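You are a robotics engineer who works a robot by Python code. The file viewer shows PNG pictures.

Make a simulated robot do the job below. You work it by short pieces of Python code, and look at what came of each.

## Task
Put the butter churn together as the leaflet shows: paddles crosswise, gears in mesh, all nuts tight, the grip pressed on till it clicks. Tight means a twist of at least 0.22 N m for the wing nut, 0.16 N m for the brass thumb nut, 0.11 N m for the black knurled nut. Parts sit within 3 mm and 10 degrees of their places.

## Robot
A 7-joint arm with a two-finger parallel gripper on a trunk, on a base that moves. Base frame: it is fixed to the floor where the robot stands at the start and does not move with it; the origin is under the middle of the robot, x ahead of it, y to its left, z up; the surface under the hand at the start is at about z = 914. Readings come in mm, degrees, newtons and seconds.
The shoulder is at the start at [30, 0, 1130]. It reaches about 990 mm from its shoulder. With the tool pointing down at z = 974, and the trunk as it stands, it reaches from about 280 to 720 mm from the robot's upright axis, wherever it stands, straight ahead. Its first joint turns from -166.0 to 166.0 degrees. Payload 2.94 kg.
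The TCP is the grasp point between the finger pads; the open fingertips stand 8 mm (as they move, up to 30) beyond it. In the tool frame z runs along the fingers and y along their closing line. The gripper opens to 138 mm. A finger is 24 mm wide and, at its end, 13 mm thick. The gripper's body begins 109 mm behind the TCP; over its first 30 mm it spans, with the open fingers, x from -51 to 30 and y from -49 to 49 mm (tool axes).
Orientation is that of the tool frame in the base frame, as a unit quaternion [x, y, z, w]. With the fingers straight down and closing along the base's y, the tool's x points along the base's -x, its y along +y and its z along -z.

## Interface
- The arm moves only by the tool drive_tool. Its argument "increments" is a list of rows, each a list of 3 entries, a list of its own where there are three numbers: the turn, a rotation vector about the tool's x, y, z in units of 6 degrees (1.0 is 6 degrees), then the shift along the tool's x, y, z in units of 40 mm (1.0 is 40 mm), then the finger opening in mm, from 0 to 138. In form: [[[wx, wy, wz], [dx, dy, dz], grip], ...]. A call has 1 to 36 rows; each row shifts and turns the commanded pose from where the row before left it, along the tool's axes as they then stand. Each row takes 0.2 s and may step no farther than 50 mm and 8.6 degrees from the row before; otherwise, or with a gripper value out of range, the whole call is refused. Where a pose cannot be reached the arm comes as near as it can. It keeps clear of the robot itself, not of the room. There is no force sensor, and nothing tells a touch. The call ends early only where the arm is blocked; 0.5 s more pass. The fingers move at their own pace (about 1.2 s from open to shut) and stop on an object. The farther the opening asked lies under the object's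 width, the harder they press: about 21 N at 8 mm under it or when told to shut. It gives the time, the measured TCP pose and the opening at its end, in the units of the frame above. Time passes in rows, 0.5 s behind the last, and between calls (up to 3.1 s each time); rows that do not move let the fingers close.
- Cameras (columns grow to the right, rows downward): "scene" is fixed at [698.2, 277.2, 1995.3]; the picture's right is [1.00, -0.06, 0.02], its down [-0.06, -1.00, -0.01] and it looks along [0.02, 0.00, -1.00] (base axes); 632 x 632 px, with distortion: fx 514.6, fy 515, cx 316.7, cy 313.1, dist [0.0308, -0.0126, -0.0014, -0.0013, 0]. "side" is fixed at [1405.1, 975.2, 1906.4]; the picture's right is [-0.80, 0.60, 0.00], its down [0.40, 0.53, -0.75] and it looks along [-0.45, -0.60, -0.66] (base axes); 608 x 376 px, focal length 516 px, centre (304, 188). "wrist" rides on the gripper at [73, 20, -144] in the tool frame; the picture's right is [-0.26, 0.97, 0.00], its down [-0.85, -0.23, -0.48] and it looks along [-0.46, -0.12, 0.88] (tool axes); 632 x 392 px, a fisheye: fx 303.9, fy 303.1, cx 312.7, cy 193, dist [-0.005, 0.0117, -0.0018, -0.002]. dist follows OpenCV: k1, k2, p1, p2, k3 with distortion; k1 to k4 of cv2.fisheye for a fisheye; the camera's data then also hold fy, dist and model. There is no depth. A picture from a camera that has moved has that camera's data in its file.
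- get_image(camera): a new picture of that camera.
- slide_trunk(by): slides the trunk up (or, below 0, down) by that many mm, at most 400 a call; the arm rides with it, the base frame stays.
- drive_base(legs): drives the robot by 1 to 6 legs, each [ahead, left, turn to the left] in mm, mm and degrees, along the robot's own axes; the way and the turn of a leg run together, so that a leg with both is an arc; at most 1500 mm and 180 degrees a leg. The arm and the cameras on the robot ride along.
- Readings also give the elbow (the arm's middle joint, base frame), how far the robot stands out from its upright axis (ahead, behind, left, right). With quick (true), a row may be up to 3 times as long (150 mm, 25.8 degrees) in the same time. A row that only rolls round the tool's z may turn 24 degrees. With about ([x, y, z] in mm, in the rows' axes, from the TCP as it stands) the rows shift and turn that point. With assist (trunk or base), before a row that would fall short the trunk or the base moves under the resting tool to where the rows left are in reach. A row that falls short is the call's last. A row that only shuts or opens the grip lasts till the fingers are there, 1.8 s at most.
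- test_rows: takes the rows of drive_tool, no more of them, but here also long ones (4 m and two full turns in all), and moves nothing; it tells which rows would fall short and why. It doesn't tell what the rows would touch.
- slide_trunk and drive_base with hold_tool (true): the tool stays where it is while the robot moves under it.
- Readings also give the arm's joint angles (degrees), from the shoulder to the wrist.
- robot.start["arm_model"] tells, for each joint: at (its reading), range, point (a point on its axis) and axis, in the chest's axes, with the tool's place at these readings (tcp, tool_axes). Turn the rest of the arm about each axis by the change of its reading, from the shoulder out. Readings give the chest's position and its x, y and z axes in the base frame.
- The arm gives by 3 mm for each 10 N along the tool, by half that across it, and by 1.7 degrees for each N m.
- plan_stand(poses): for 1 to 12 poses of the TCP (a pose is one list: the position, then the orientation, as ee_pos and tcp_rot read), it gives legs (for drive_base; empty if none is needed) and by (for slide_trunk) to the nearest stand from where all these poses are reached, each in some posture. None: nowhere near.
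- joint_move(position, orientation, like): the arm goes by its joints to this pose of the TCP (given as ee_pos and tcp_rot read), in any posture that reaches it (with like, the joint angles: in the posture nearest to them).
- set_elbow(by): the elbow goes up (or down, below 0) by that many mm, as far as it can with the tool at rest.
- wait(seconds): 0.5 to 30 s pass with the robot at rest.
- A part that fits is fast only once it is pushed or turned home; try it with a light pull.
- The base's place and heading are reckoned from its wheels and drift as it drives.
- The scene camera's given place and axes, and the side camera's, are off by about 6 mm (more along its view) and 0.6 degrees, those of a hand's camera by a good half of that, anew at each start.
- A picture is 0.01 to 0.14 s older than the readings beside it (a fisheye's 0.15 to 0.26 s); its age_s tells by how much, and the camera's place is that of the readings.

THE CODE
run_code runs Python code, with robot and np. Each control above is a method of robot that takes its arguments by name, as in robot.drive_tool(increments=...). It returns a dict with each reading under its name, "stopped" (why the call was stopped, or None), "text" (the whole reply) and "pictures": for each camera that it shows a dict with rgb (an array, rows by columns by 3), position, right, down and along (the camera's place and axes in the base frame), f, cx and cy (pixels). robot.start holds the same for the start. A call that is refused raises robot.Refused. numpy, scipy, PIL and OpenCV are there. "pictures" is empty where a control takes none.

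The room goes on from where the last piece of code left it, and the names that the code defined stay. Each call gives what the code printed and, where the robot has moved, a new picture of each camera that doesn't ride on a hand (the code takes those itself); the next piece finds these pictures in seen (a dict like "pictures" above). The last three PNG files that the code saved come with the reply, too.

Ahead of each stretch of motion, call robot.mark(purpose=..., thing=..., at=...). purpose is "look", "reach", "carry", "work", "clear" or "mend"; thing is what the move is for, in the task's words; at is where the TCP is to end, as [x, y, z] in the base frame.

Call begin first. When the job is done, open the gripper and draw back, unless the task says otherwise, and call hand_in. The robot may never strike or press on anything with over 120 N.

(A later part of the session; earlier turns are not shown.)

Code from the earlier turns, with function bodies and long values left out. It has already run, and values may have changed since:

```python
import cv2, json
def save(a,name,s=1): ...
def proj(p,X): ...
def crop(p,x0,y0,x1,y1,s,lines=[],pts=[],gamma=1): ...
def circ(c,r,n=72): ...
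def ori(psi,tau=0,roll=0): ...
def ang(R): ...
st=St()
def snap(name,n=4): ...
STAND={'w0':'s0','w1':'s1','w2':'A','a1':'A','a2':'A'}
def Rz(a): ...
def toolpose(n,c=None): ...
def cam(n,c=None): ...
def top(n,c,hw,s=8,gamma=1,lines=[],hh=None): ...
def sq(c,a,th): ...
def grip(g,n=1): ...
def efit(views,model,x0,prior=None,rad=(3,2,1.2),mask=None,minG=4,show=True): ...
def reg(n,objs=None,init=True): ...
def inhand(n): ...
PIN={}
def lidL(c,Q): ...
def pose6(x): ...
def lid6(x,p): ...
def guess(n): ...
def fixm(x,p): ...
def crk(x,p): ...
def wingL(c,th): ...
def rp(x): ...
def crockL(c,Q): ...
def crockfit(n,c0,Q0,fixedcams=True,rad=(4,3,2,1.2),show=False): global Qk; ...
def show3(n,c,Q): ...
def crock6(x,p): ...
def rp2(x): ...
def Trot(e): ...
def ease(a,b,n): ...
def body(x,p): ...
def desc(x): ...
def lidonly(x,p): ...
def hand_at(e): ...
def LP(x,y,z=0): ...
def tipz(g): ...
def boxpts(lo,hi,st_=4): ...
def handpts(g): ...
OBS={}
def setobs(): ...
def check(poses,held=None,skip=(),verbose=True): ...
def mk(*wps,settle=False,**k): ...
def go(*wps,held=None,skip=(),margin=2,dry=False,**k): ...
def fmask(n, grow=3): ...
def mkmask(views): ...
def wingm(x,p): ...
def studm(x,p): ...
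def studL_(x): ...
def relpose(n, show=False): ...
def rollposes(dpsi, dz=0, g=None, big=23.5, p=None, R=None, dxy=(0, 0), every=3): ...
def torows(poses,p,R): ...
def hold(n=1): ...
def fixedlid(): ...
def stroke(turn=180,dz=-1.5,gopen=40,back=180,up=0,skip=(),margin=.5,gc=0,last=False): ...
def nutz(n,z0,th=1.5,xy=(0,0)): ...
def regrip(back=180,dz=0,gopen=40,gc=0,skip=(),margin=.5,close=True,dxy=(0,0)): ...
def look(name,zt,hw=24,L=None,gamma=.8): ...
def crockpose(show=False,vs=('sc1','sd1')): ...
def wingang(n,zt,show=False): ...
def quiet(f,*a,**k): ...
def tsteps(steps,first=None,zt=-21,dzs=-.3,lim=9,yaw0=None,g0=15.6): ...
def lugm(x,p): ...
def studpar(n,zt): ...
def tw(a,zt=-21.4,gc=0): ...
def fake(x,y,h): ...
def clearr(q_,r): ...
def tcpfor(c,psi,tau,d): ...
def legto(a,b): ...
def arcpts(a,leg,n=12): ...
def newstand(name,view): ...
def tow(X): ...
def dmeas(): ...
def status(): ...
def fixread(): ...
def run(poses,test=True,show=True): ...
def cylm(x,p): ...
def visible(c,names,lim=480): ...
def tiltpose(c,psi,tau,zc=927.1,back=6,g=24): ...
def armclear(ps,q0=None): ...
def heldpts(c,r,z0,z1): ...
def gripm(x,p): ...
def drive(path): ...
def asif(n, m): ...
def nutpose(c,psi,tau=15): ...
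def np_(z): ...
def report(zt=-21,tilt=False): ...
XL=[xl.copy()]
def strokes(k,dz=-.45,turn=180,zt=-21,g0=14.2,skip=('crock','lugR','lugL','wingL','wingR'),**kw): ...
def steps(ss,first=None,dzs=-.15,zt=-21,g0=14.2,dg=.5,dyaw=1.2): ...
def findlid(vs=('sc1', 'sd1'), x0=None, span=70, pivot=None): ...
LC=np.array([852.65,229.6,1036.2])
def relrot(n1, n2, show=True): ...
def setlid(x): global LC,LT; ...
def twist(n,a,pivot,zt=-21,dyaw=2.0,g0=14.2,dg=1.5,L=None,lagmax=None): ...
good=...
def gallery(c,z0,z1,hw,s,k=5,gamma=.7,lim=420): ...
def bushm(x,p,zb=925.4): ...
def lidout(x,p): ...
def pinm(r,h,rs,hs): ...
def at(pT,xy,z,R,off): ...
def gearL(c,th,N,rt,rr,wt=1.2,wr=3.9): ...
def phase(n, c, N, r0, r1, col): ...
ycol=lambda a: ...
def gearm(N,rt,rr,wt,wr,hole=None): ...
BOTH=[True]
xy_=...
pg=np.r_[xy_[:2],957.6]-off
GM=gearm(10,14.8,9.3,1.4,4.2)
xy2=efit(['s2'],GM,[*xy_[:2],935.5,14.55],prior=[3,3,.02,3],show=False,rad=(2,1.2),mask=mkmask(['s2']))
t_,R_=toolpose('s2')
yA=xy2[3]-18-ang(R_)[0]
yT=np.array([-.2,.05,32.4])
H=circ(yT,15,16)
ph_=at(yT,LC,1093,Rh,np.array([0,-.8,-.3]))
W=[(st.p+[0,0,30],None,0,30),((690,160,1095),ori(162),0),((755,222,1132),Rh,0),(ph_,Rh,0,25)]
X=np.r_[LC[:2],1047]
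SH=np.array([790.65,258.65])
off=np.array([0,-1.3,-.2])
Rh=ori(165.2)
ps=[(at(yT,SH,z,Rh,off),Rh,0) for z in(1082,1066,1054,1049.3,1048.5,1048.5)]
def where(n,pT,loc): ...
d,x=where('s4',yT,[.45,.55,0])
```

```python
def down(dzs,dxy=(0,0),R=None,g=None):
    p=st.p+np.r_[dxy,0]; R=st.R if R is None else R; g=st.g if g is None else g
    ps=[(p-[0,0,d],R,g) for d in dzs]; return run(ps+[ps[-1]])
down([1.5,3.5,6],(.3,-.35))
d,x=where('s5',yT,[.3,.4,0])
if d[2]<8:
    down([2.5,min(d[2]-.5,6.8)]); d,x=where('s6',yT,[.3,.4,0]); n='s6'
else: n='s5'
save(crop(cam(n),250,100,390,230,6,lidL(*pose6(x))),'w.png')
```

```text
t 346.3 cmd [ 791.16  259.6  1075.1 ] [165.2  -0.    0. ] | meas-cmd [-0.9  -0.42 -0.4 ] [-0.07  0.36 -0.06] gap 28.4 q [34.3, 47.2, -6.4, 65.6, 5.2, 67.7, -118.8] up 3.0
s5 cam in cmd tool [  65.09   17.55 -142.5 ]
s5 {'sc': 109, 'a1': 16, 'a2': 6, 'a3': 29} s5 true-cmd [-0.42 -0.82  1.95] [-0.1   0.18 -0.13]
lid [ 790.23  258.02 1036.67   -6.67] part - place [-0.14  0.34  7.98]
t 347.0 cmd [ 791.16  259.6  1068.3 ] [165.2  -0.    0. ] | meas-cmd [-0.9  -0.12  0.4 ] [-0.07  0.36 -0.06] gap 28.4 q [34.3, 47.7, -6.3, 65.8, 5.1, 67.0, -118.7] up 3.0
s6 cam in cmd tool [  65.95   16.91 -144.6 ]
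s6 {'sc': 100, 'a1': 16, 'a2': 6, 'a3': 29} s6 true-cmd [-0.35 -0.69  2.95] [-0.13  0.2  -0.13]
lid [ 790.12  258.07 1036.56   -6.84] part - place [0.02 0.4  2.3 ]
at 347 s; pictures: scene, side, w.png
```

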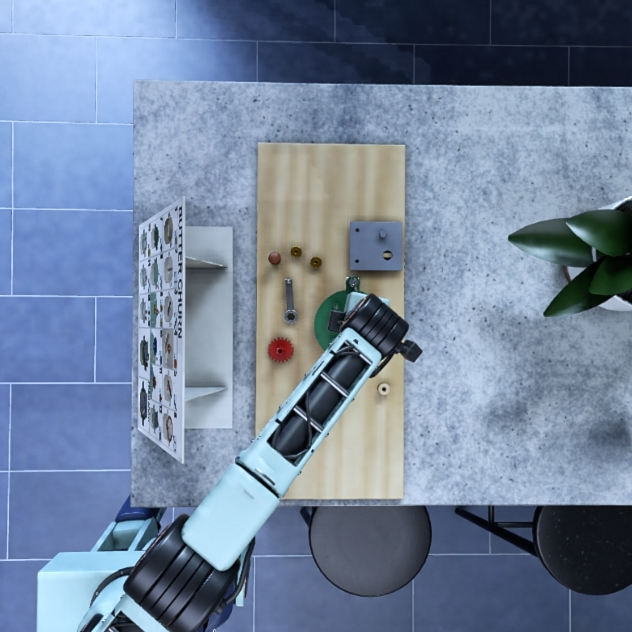

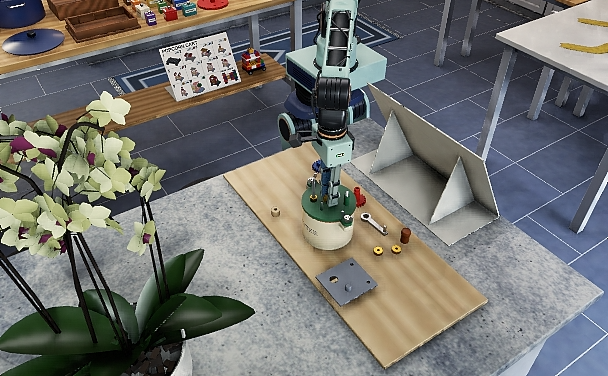

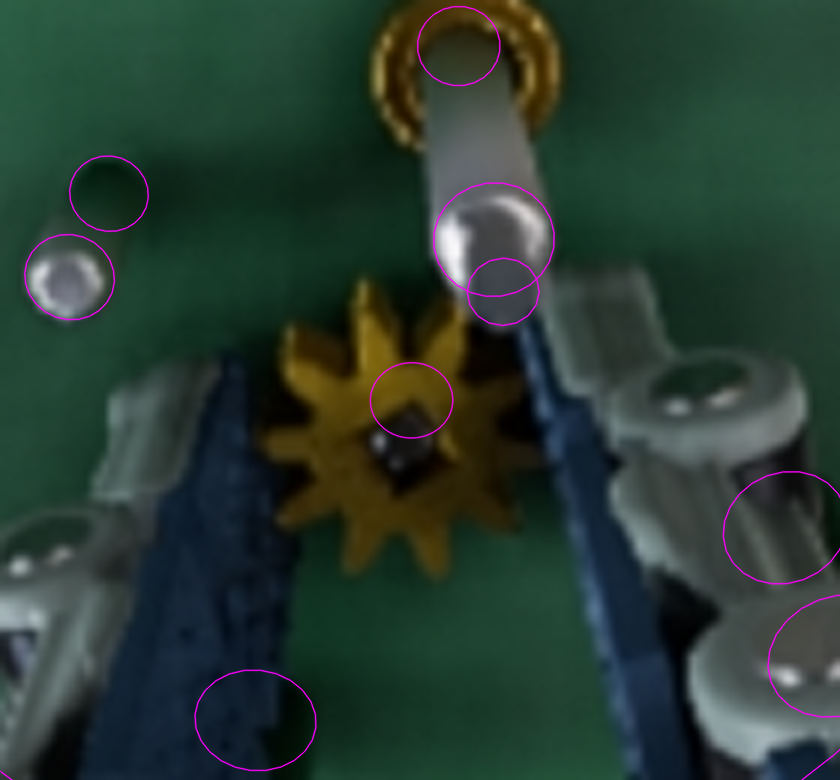

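```python
down([1,2],(0,-.2)); d,x=where('s7',yT,[.3,.4,0])
save(np.hstack([top(inhand(n),[0,0,-22.3],10,25,gamma=.6) for n in('s6','s7')]),'w.png')
```

```text
t 347.7 cmd [ 791.16  259.4  1066.3 ] [165.2  -0.    0. ] | meas-cmd [-1.    0.18  2.4 ] [-0.08  0.24 -0.06] gap 28.4 q [34.3, 47.7, -6.3, 65.8, 5.1, 67.0, -118.7] up 3.0
s7 cam in cmd tool [  65.78   16.65 -146.7 ]
s7 {'sc': 100, 'a1': 16, 'a2': 6, 'a3': 29} s7 true-cmd [-0.36 -1.14  2.9 ] [-0.09  0.1  -0.13]
lid [ 790.14  258.17 1036.6    -6.79] part - place [ 0.05 -0.33  0.2 ]
at 348 s; pictures: scene, side, w.png
```

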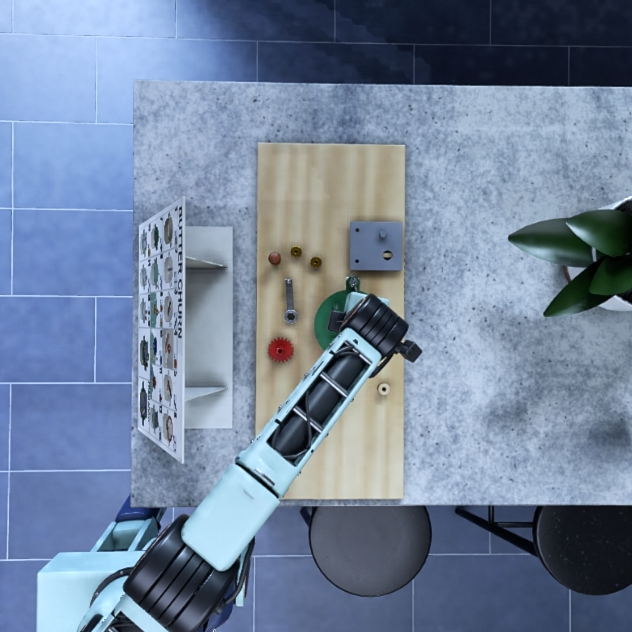

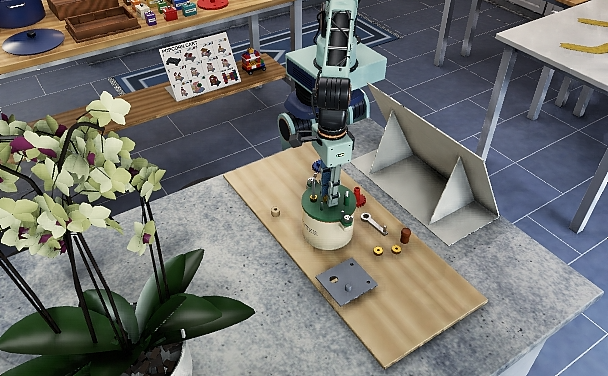

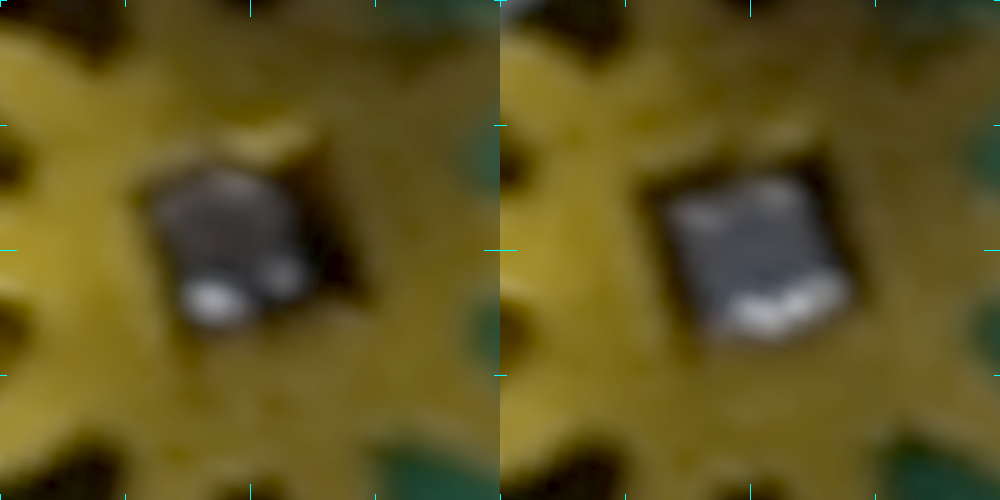

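```python
good+=['r1','r3','s1','s2','s3']
a=gallery([642,42,938],905,975,32,5); 
vs=visible([642,42,938],good,420)
b=np.hstack([top(n,[642,42,935.5],32,5,gamma=.6) for n in vs[:5]])
save(np.vstack([a,b]),'w.png')
a=gallery([654.5,215,945],900,1000,32,5,gamma=.6); save(a,'w2.png')
```

```text
[('s2', 175, 23), ('s1', 206, 19), ('r1', 307, 50), ('a9', 338, 49), ('a8', 352, 46), ('q6', 363, 42), ('a1', 392, 2), ('b1', 396, 40)]
[('s2', 218, 45), ('e3', 259, 26), ('q6', 287, 23), ('d1', 310, 22), ('a2', 335, 31), ('q4', 343, 38), ('r3', 399, 28), ('n1', 409, 39), ('a1', 415, 21)]
at 348 s; pictures: w.png, w2.png
```

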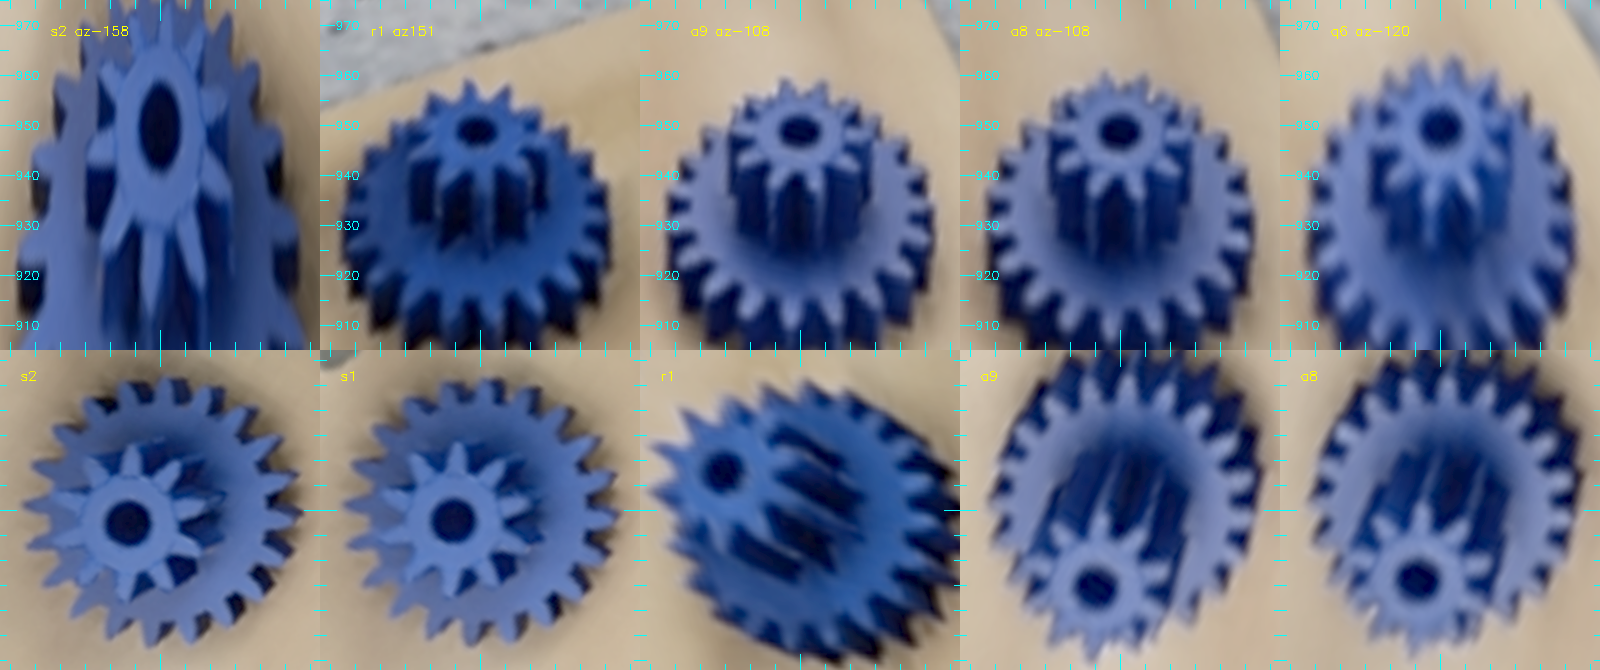

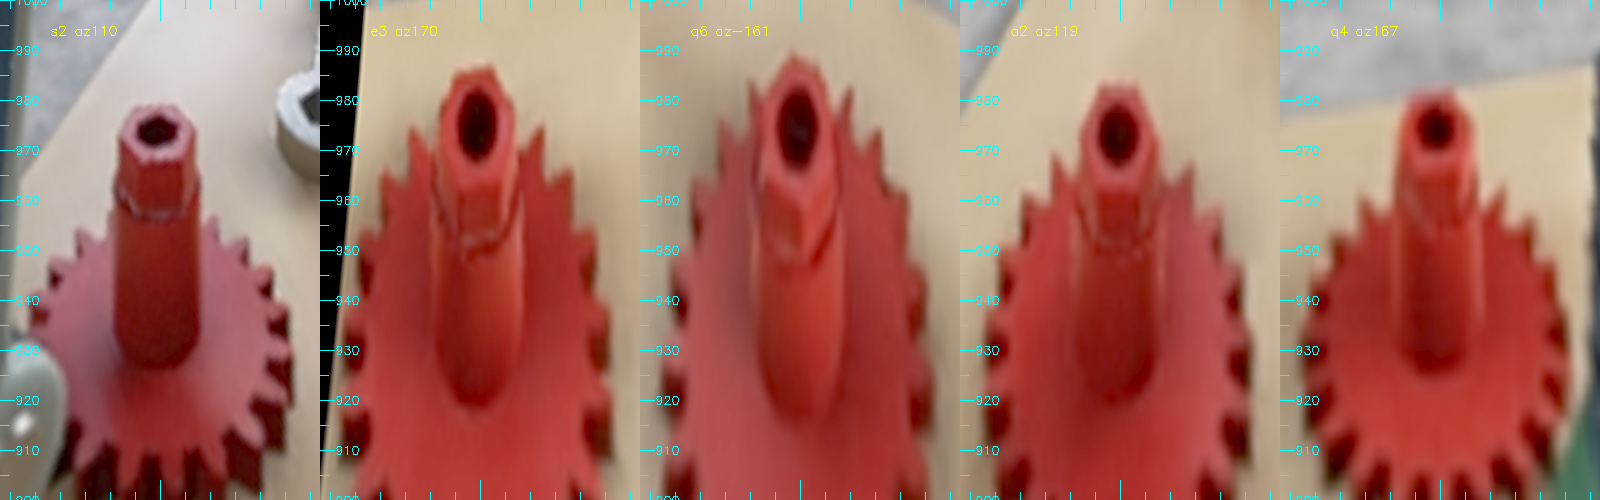

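```python
bcol=lambda a:a[...,2]+.5*a[...,1]; rcol=lambda a:a[...,0]-a[...,2]*.3
BOTH[0]=True
GB=gearm(20,27.3,21.9,1.4,4.0)
def bigmask(c,rsm,ztop,views):
    ms=[]
    for v in views:
        p=cam(v); m=np.zeros(p['rgb'].shape[:2],np.uint8); X=np.vstack([circ([c[0],c[1],z],rsm,24) for z in(c[2],ztop)]); cv2.fillConvexPoly(m,cv2.convexHull(np.round(proj(p,X)).astype(np.int32)),1); ms.append((m>0)|(fmask(v) if v in STAND else False))
    def f(vi,uv):
        u=np.clip(np.round(uv).astype(int),0,[ms[vi].shape[1]-1,ms[vi].shape[0]-1]); return ~ms[vi][u[:,1],u[:,0]]
    return f
vs=['s2','s1','a9','r1']
p1=[phase(n,[642,42,933.5],20,23,26,bcol) for n in vs]; p2=[phase(n,[642,42,949.3],10,10.5,13.5,bcol) for n in vs]; print(p1,p2)
xB=efit(vs,GB,[642,42,933.5,p1[0][0]],prior=[2,2,2,3],show=False,rad=(1.5,1.2),mask=bigmask([642,42,933.5],16,950,vs)); xS=efit(vs,GM,[642,42,949.3,p2[0][0]],prior=[2,2,2,3],show=False,rad=(1.5,1.2)); print(xB,xS)
vr=['s2','e3','q6','q4']; p3=[phase(n,[654.5,215,933.5],20,23,26,lambda a:a[...,0]-a[...,1]) for n in vr]; print(p3)
xR=efit(vr,GB,[654.5,215,933.5,p3[1][0]],prior=[2,2,2,3],show=False,rad=(1.5,1.2),mask=bigmask([654.5,215,933.5],10,975,vr)); print(xR)
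def hexL(c,th,af): return np.array([np.array(c)+Rz(th+60*k)@[af/np.sqrt(3),0,0] for k in range(7)])
save(np.vstack([np.hstack([top('s2',xB[:3],32,8,gamma=.6,lines=[gearL(xB[:3],xB[3],20,27.3,21.9,1.4,4),gearL(xS[:3],xS[3],10,14.8,9.3,1.4,4.2)]),top('e3',xR[:3],32,8,gamma=.6,lines=[gearL(xR[:3],xR[3],20,27.3,21.9,1.4,4)]),top('q6',xR[:3],32,8,gamma=.6,lines=[gearL(xR[:3],xR[3],20,27.3,21.9,1.4,4)])]),np.hstack([top(n,[*xR[:2],974],12,16,gamma=.6) for n in vr])]),'w.png')
```

```text
[(np.float64(-4.971357722767655), np.float64(8.82246327340972)), (np.float64(-4.659970618466856), np.float64(8.111855274605537)), (np.float64(7.833256900849821), np.float64(1.0119115365390972)), (np.float64(-7.883213528652847), np.float64(3.266348907175068))] [(np.float64(14.291267578842454), np.float64(26.343234784210217)), (np.float64(14.475765843563199), np.float64(27.239608936007656)), (np.float64(14.179044634533534), np.float64(16.49319630491639)), (np.float64(10.709844421745865), np.float64(11.004248324946339))]
[641.78  41.82 935.32  -4.67] [641.26  41.63 948.32  14.52]
[(np.float64(8.92766739538818), np.float64(3.026261665325946)), (np.float64(7.657422749887243), np.float64(7.48268161024248)), (np.float64(7.500336013014413), np.float64(7.699028523745475)), (np.float64(7.112678127813213), np.float64(3.4306880683056145))]
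[654.29 214.47 936.24   7.69]
at 348 s; pictures: w.png
```

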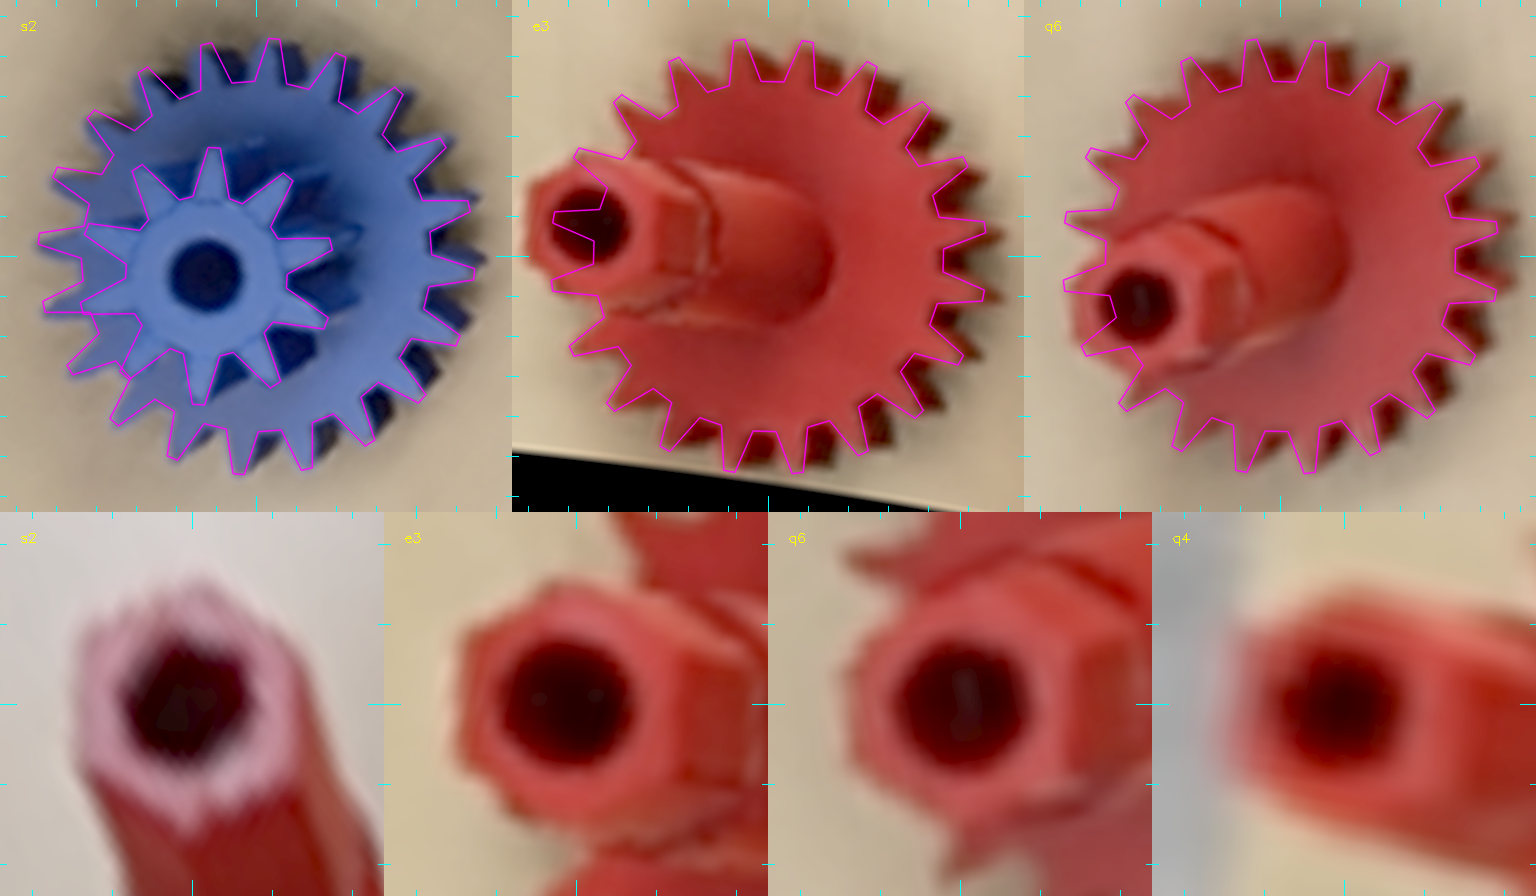

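```python
setlid(np.array([790.15,258.15,1036.5,-6.7,0,0]))
robot.mark(purpose='clear',thing='yellow pinion',at=(st.p+[0,0,60]).tolist())
p=st.p+[0,0,2.2]; run([(p,st.R,0),(p,st.R,35)])
OBS['yon']=(*LC[:2],15,1046.7)
BG=np.array([641.5,41.7])
W=[(st.p+[0,0,58],None,35,28),((755,215,1138),ori(150),35),((660,75,1070),ori(95),35),((*BG,1004),ori(86.5),35,32)]
armclear(mk(*W))
robot.mark(purpose='reach',thing='blue gear',at=[*BG,968])
go(*W,skip=('crock','yon','shaft'),settle=True,margin=3)
snap('t1'); reg('t1',['board']); quiet(fixedlid)
xS=efit(['t1','s1','s2','a9','r1'],GM,xS,prior=[2,2,2,3],show=False,rad=(1.5,1.2),mask=mkmask(['t1','s1','s2','a9','r1'])); xB=efit(['t1','s1','s2'],GB,[*xS[:2],935.3,-4.3],prior=[.3,.3,2,3],show=False,rad=(1.5,1.2),mask=bigmask([*xS[:2],935],16,950,['t1','s1','s2'])); print(xS,xB)
print('yellow',phase('sc1',[*LC[:2],1046.6],10,10.5,13.5,ycol))
save(np.hstack([top('t1',xB[:3],32,12,gamma=.6,lines=[gearL(xB[:3],xB[3],20,27.3,21.9,1.4,4),gearL(xS[:3],xS[3],10,14.8,9.3,1.4,4.2)]),top('sc1',[*LC[:2],1046.6],48,8)]),'w.png')
```

```text
t 348.4 cmd [ 791.16  259.4  1068.5 ] [165.2  -0.    0. ] | meas-cmd [-0.1  -0.02 -2.1 ] [-0.08  0.24 -0.06] gap 35.6 q [34.3, 47.7, -6.3, 66.0, 5.1, 66.8, -118.7] up 3.0
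arm axis to leaflet 142.0 max reach 640 end q [ 22.  21. -22. 130.  14.  32. -55.]
clearance: postR 7.0@1, pstudR 9.9@1, short 13.4@1, bushon 14.3@1, postL 15.3@1, tall 17.8@1 of 17
t 352.2 cmd [ 641.5   41.7 1004. ] [86.5 -0.   0. ] | meas-cmd [-0.77 -1.01  0.1 ] [-0.17 -0.16 -0.24] gap 35.6 q [23.4, 20.6, -20.8, 129.7, 13.2, 31.8, -53.6] up 3.0
t1 cam in cmd tool [  67.72   27.72 -144.7 ]
t1 {'sc': 71, 'a1': 41, 'a2': 29, 'a3': 15} t1 true-cmd [ 0.71 -0.54 -0.01] [-0.21 -0.07 -0.21]
[641.34  41.66 948.48  14.5 ] [641.37  41.49 935.57  -3.46]
yellow (np.float64(-14.567235946062373), np.float64(15.119353992893322))
at 352 s; pictures: scene, side, w.png
```

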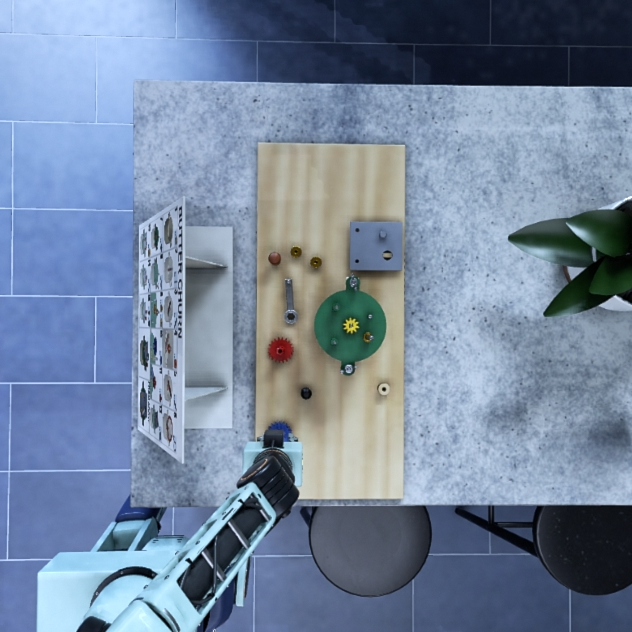

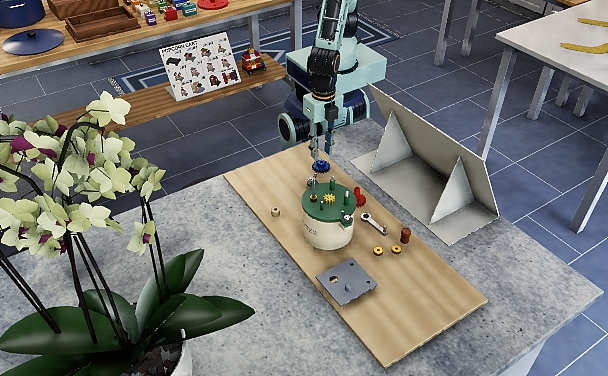

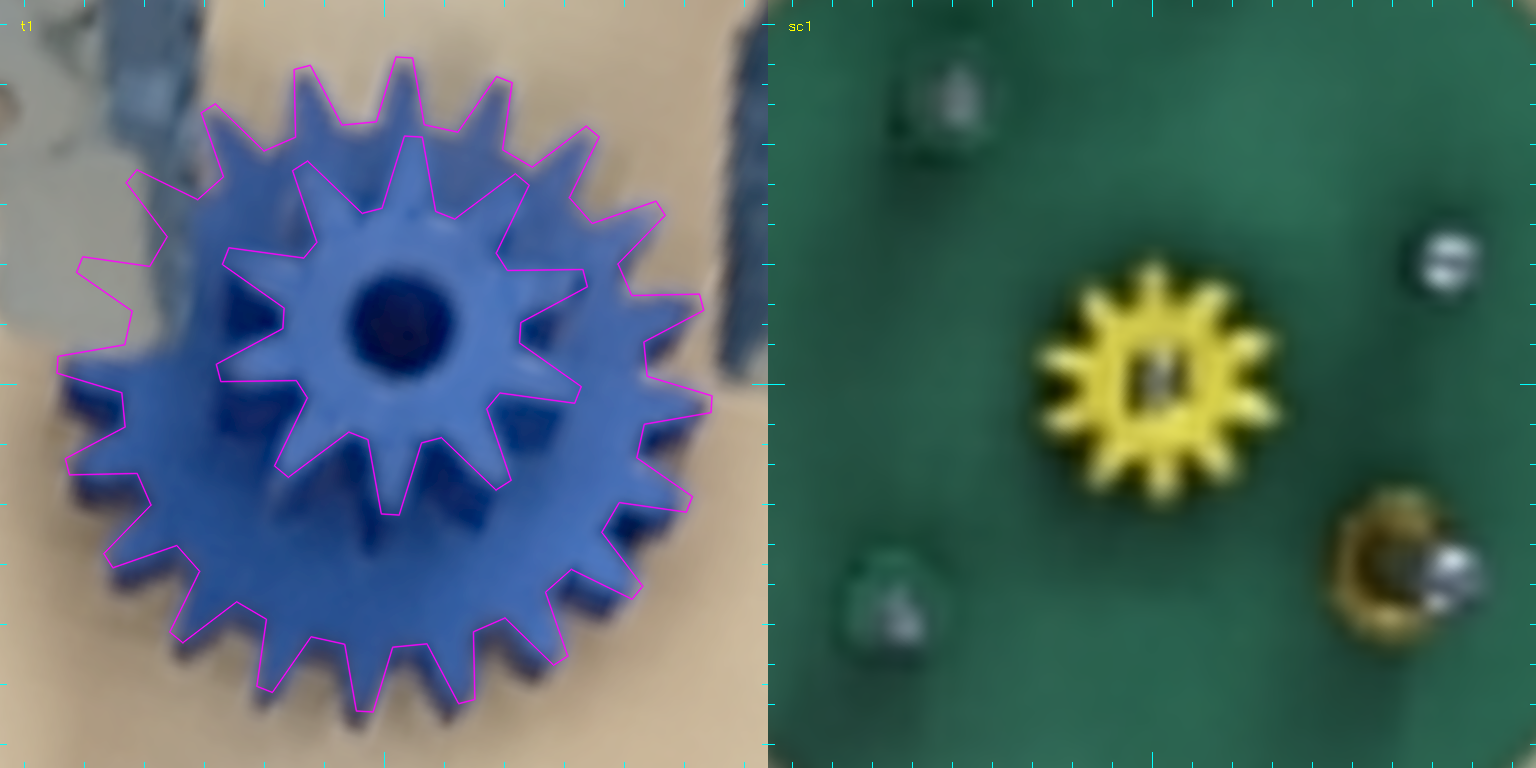

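```python
off=np.array([.6,-.55,0]); pg=np.r_[xS[:2],967.8]-off
go((pg+[0,0,12],ori(86.7),35,24),(pg,ori(86.7),35,12),skip=('bluehub',),margin=.8)
grip(0)
snap('t2'); reg('t2',['board'])
x2=efit(['t2'],GM,[*xS[:2],948.5,14.5],prior=[3,3,.02,3],show=False,rad=(2,1.2),mask=mkmask(['t2'])); t_,R_=toolpose('t2'); bT=R_.T@(np.r_[x2[:2],925.4]-t_); bA=x2[3]-ang(R_)[0]; print(x2,bT,bA)
assert abs(st.last['finger_gap']-28.4)<1
del OBS['blue'],OBS['bluehub']; H=np.vstack([circ(bT,27.5,30),circ(bT-[0,0,9],27.5,30)])
sp=LP(*PIN['short']); phi=np.degrees(np.arctan2(sp[1]-SH[1]+.2,sp[0]-SH[0])); oy=(21.43-phi+18)%36-18; want=phi+180-oy/2+9
psi=want-bA; psi=(psi-88+9)%18-9+88; print('phi',phi,'psi',psi)
Rh=ori(psi+.15); ph_=at(bT,sp,1118,Rh,np.array([0,-1.3,-.2]))
W=[(st.p+[0,0,35],None,0,30),((700,130,1115),Rh,0),((770,225,1166),Rh,0),(ph_+[-8,-4,6],Rh,0),(ph_,Rh,0,20)]
armclear(mk(*W))
robot.mark(purpose='carry',thing='blue gear',at=[sp[0],sp[1],1079])
go(*W,held=H,skip=('board',),settle=True,margin=6)
d,x=where('t3',bT,[*PIN['short'],0])
save(crop(cam('t3'),200,40,460,240,5,lidL(*pose6(x))),'w.png')
```

```text
clearance: blue 1.8@4, board 12.4@4, black 63.4@4, leaflet 90.0@1, wingR 109.0@4, lugR 118.0@4 of 4
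t 353.3 cmd [640.74  42.21 967.8 ] [86.7 -0.   0. ] | meas-cmd [-0.61 -0.42 -1.5 ] [-0.32  0.01 -0.28] gap 35.6 q [25.0, 26.2, -19.0, 130.1, 18.5, 26.3, -58.3] up 3.0
t 353.9 cmd [640.74  42.21 967.8 ] [86.7 -0.   0. ] | meas-cmd [-0.81 -0.42 -1.3 ] [-0.25 -0.07 -0.28] gap 28.1 q [24.9, 26.2, -19.1, 130.2, 18.5, 26.3, -58.3] up 3.0
t2 cam in cmd tool [  68.02   27.77 -143.9 ]
t2 {'sc': 42, 'a1': 22, 'a2': 11, 'a3': 0} t2 true-cmd [ 0.25 -0.58 -0.27] [-0.25 -0.08 -0.33]
[641.07  41.68 948.5   14.26] [-0.23 -0.01 42.13] -72.10961483889739
phi 23.111649797441707 psi 87.06208953505995
arm axis to leaflet 139.0 max reach 686 end q [ 31.  53. -21.  43.  17.  86. -46.]
clearance: tall 14.1@12, pstudR 27.9@8, wingR 35.2@7, postR 40.9@7, studR 49.6@7, pstudL 49.9@10 of 13
t 356.7 cmd [ 825.12  274.24 1160.33] [87.21 -0.    0.  ] | meas-cmd [ 1.92  0.59 -2.73] [-0.17 -0.16 -0.22] gap 28.1 q [31.8, 53.2, -20.0, 42.2, 15.8, 86.4, -45.0] up 3.0
t3 cam in cmd tool [  68.45   25.42 -143.37]
t3 {'sc': 200, 'a1': 80, 'a2': 69, 'a3': 83} t3 true-cmd [-1.07 -0.54 -0.06] [-0.06 -0.11 -0.32]
lid [ 790.17  258.15 1036.88   -6.53] part - place [-0.96  0.61 81.24]
at 357 s; pictures: scene, side, w.png
```

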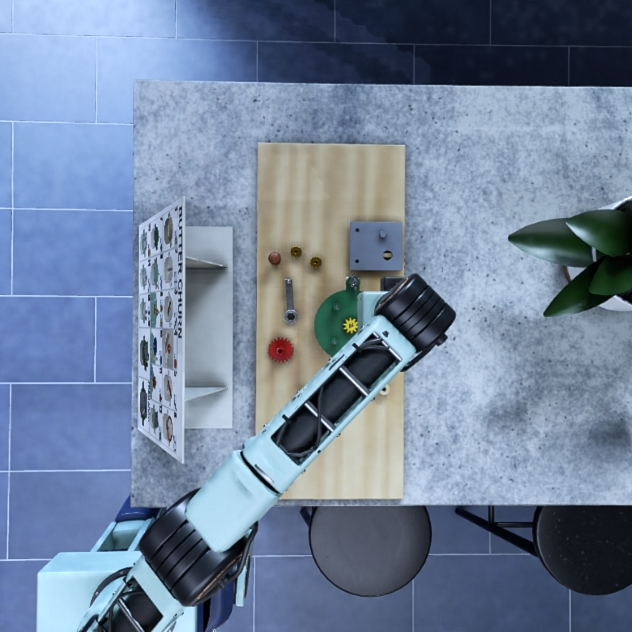

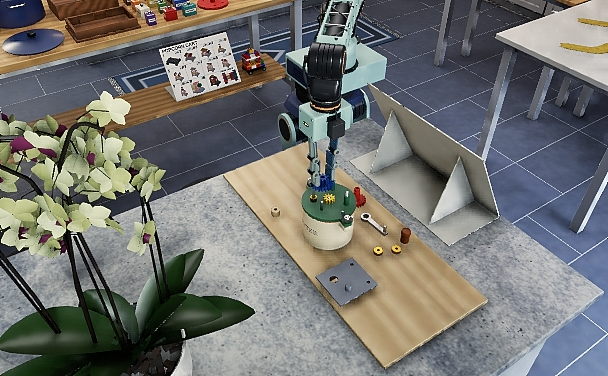

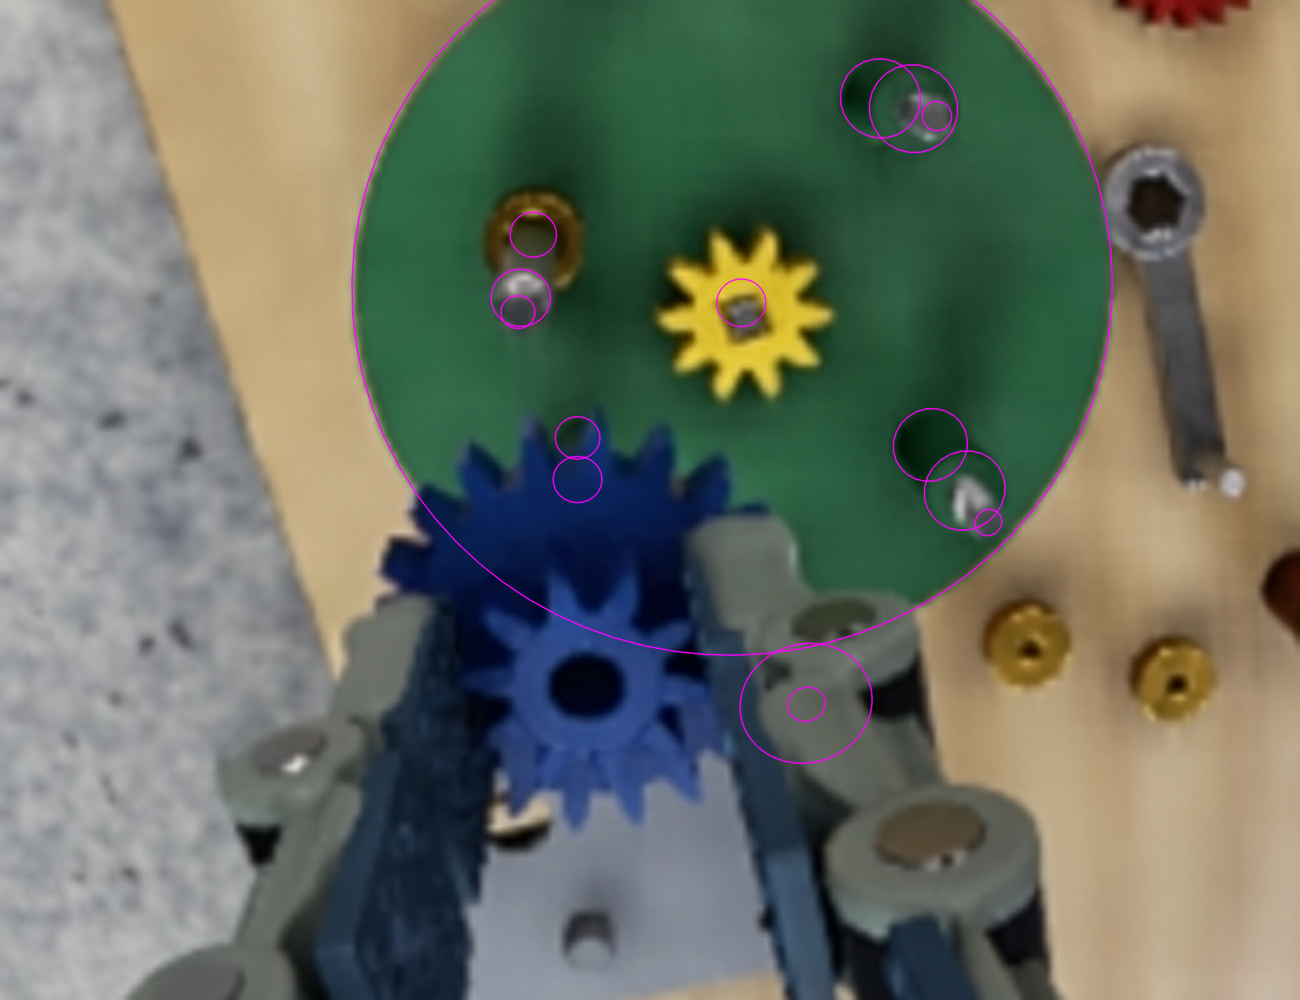

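```python
xY=efit(['t3'],GM,[*SH,1046.6,21.4],prior=[2,2,.05,3],show=False,rad=(1.5,1.2)); print('yellow',xY)
off=np.array([-.5,-.6,.3]); Rh=ori(87.3)
ps=[(at(bT,sp,z,Rh,off),Rh,0) for z in(1106,1086,1070,1064.5,1063.5,1063.5)]
assert check(ps,H,('short',))>4
run(ps); d,x=where('t4',bT,[*PIN['short'],0])
save(crop(cam('t4'),200,40,460,240,5,lidL(*pose6(x))),'w.png')
```

```text
yellow [ 790.51  258.69 1046.6    20.89]
clearance: tall 7.3@1, bushon 16.2@5, yon 16.5@5, shaft 17.7@5, wingL 24.5@5, crock 26.7@5 of 6
t 357.9 cmd [ 825.62  273.54 1105.33] [87.3 -0.   0. ] | meas-cmd [-0.58 -0.91 -1.13] [-0.16  0.   -0.07] gap 28.1 q [31.0, 54.0, -19.3, 49.9, 15.8, 78.3, -46.2] up 3.0
t4 cam in cmd tool [  67.74   26.06 -143.87]
t4 {'sc': 170, 'a1': 78, 'a2': 68, 'a3': 83} t4 true-cmd [ 0.36 -0.65 -1.05] [-0.18  0.04 -0.13]
lid [ 790.07  258.21 1036.73   -6.81] part - place [ 0.89 -0.18 25.4 ]
at 358 s; pictures: scene, side, w.png
```

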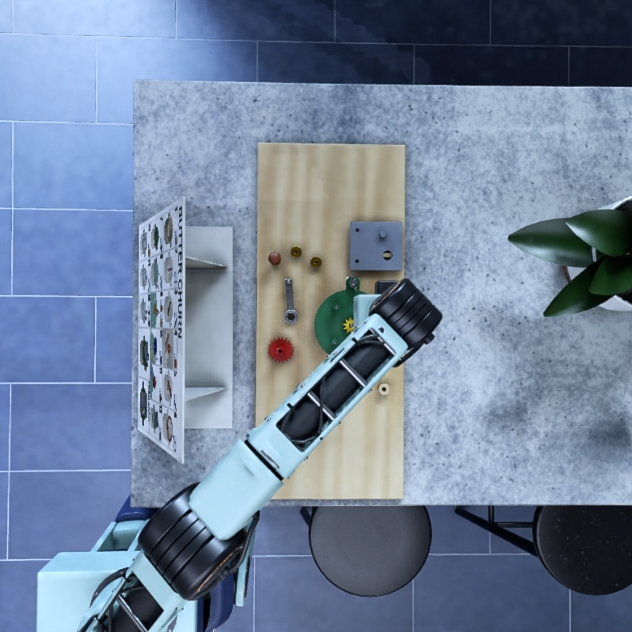

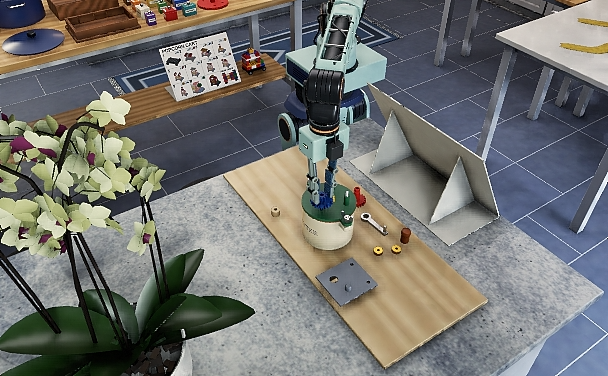

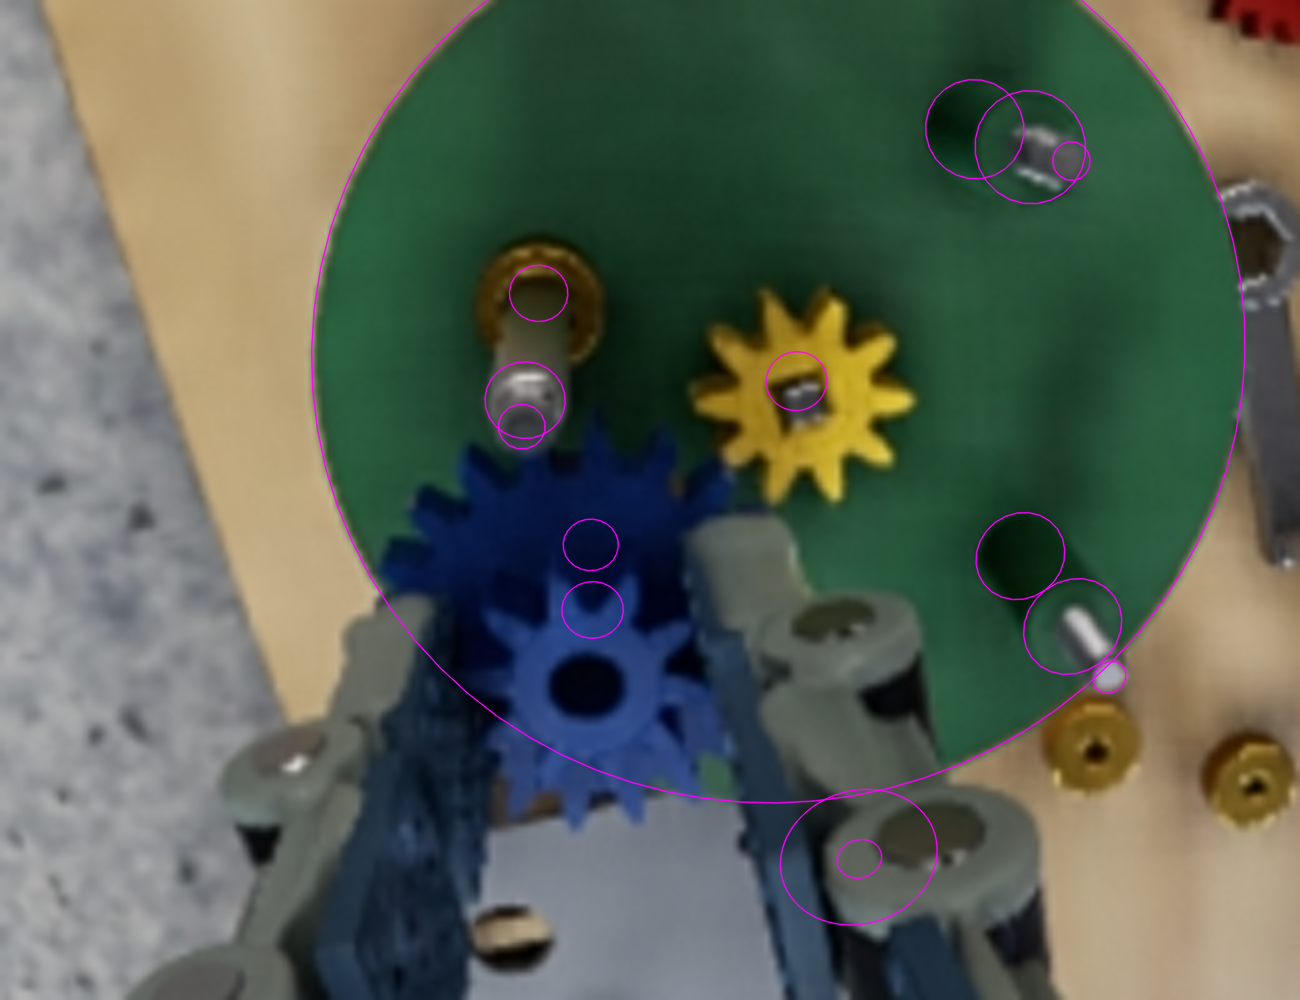

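```python
down([.5,3,7,11,13.3],(-.8,.1),ori(87.45)); d,x=where('t5',bT,[*PIN['short'],0]); n='t5'
if d[2]<13.8 and np.hypot(*d[:2])<1.0:
    down([1.5,3,5.5],-d[:2]*.6); d,x=where('t6',bT,[*PIN['short'],0]); n='t6'
    if d[2]<8.3: down([3,d[2]-.3]); d,x=where('t7',bT,[*PIN['short'],0]); n='t7'
save(crop(cam(n),200,40,460,240,5,lidL(*pose6(x))[:1],gamma=.7),'w.png')
```

```text
t 359.2 cmd [ 824.82  273.64 1092.03] [87.45 -0.    0.  ] | meas-cmd [-1.28 -0.12 -1.83] [-0.08  0.08 -0.22] gap 28.1 q [30.9, 54.4, -19.1, 51.4, 15.9, 76.4, -46.4] up 3.0
t5 cam in cmd tool [  67.37   26.15 -141.97]
t5 {'sc': 166, 'a1': 79, 'a2': 68, 'a3': 84} t5 true-cmd [ 0.27 -0.3   0.51] [-0.04  0.02 -0.24]
lid [ 790.07  258.19 1036.78   -6.75] part - place [ 0.02  0.36 13.59]
t 360.1 cmd [ 824.81  273.42 1086.53] [87.45 -0.    0.  ] | meas-cmd [ 0.73  0.1  -1.33] [ 0.   0.  -0.3] gap 28.1 q [30.8, 54.4, -19.0, 52.3, 15.9, 75.4, -46.6] up 3.0
t6 cam in cmd tool [  66.99   26.96 -142.07]
t6 {'sc': 160, 'a1': 78, 'a2': 68, 'a3': 84} t6 true-cmd [ 0.22 -0.07  1.21] [-0.1  -0.01 -0.26]
lid [ 790.01  258.21 1036.75   -6.83] part - place [0.03 0.35 8.81]
at 360 s; pictures: scene, side, w.png
```

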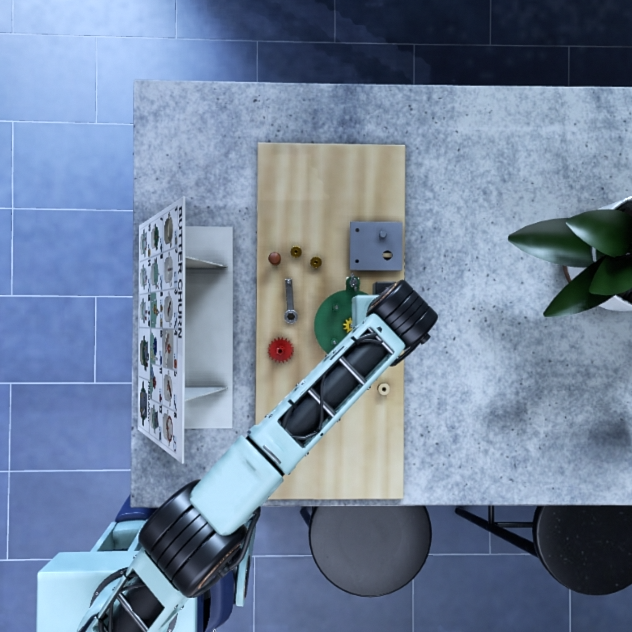

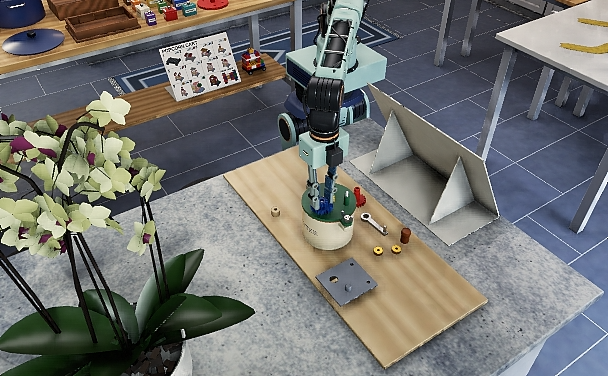

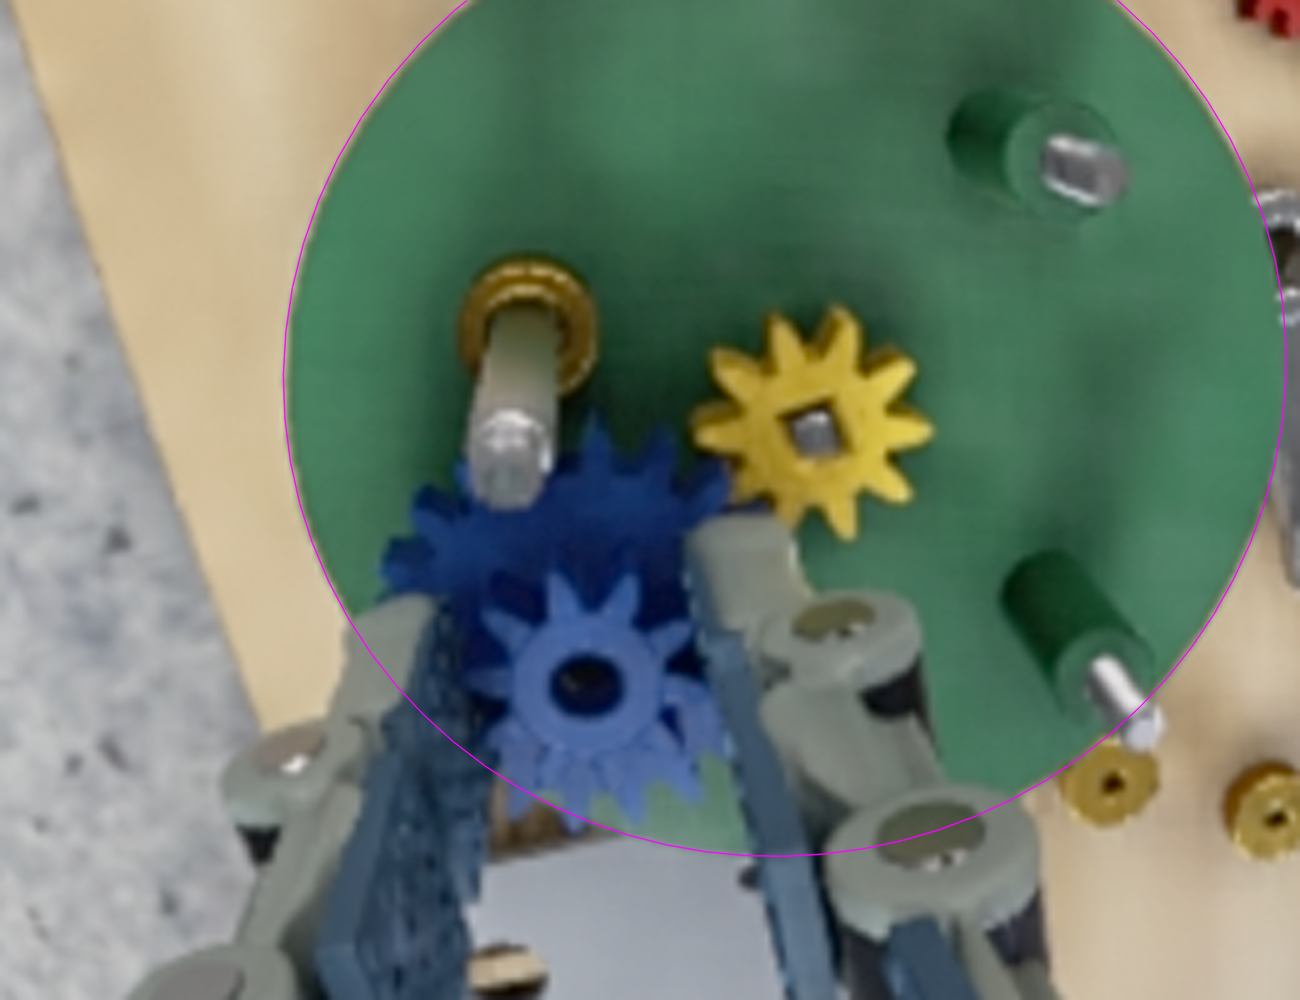

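```python
down([1.5,4],(0,.55)); d,x=where('t7',bT,[*PIN['short'],0]); n='t7'
if d[2]<6: down([2,d[2]-.2]); d,x=where('t8',bT,[*PIN['short'],0]); n='t8'
save(crop(cam(n),200,40,460,240,5,lidL(*pose6(x))[:1],gamma=.7),'w.png')
```

```text
t 360.9 cmd [ 824.81  273.97 1082.53] [87.45 -0.    0.  ] | meas-cmd [-0.07  0.85 -1.33] [-0.16  0.   -0.13] gap 28.1 q [30.8, 54.8, -19.0, 52.2, 15.9, 75.2, -46.5] up 3.0
t7 cam in cmd tool [  68.54   26.99 -143.77]
t7 {'sc': 160, 'a1': 78, 'a2': 68, 'a3': 84} t7 true-cmd [ 0.17 -0.6   0.77] [-0.11 -0.02 -0.27]
lid [ 790.04  258.27 1036.77   -6.92] part - place [-0.07  0.37  4.36]
t 361.5 cmd [ 824.81  273.97 1078.37] [87.45 -0.    0.  ] | meas-cmd [ 0.53 -0.55 -0.27] [-0.08 -0.08 -0.13] gap 28.1 q [30.8, 54.9, -19.0, 52.4, 15.9, 74.8, -46.5] up 3.0
t8 cam in cmd tool [  68.01   26.31 -144.53]
t8 {'sc': 156, 'a1': 77, 'a2': 68, 'a3': 83} t8 true-cmd [ 0.28 -0.6   1.71] [-0.11 -0.02 -0.26]
lid [ 790.    258.14 1036.81   -6.79] part - place [0.11 0.41 1.08]
at 362 s; pictures: scene, side, w.png
```

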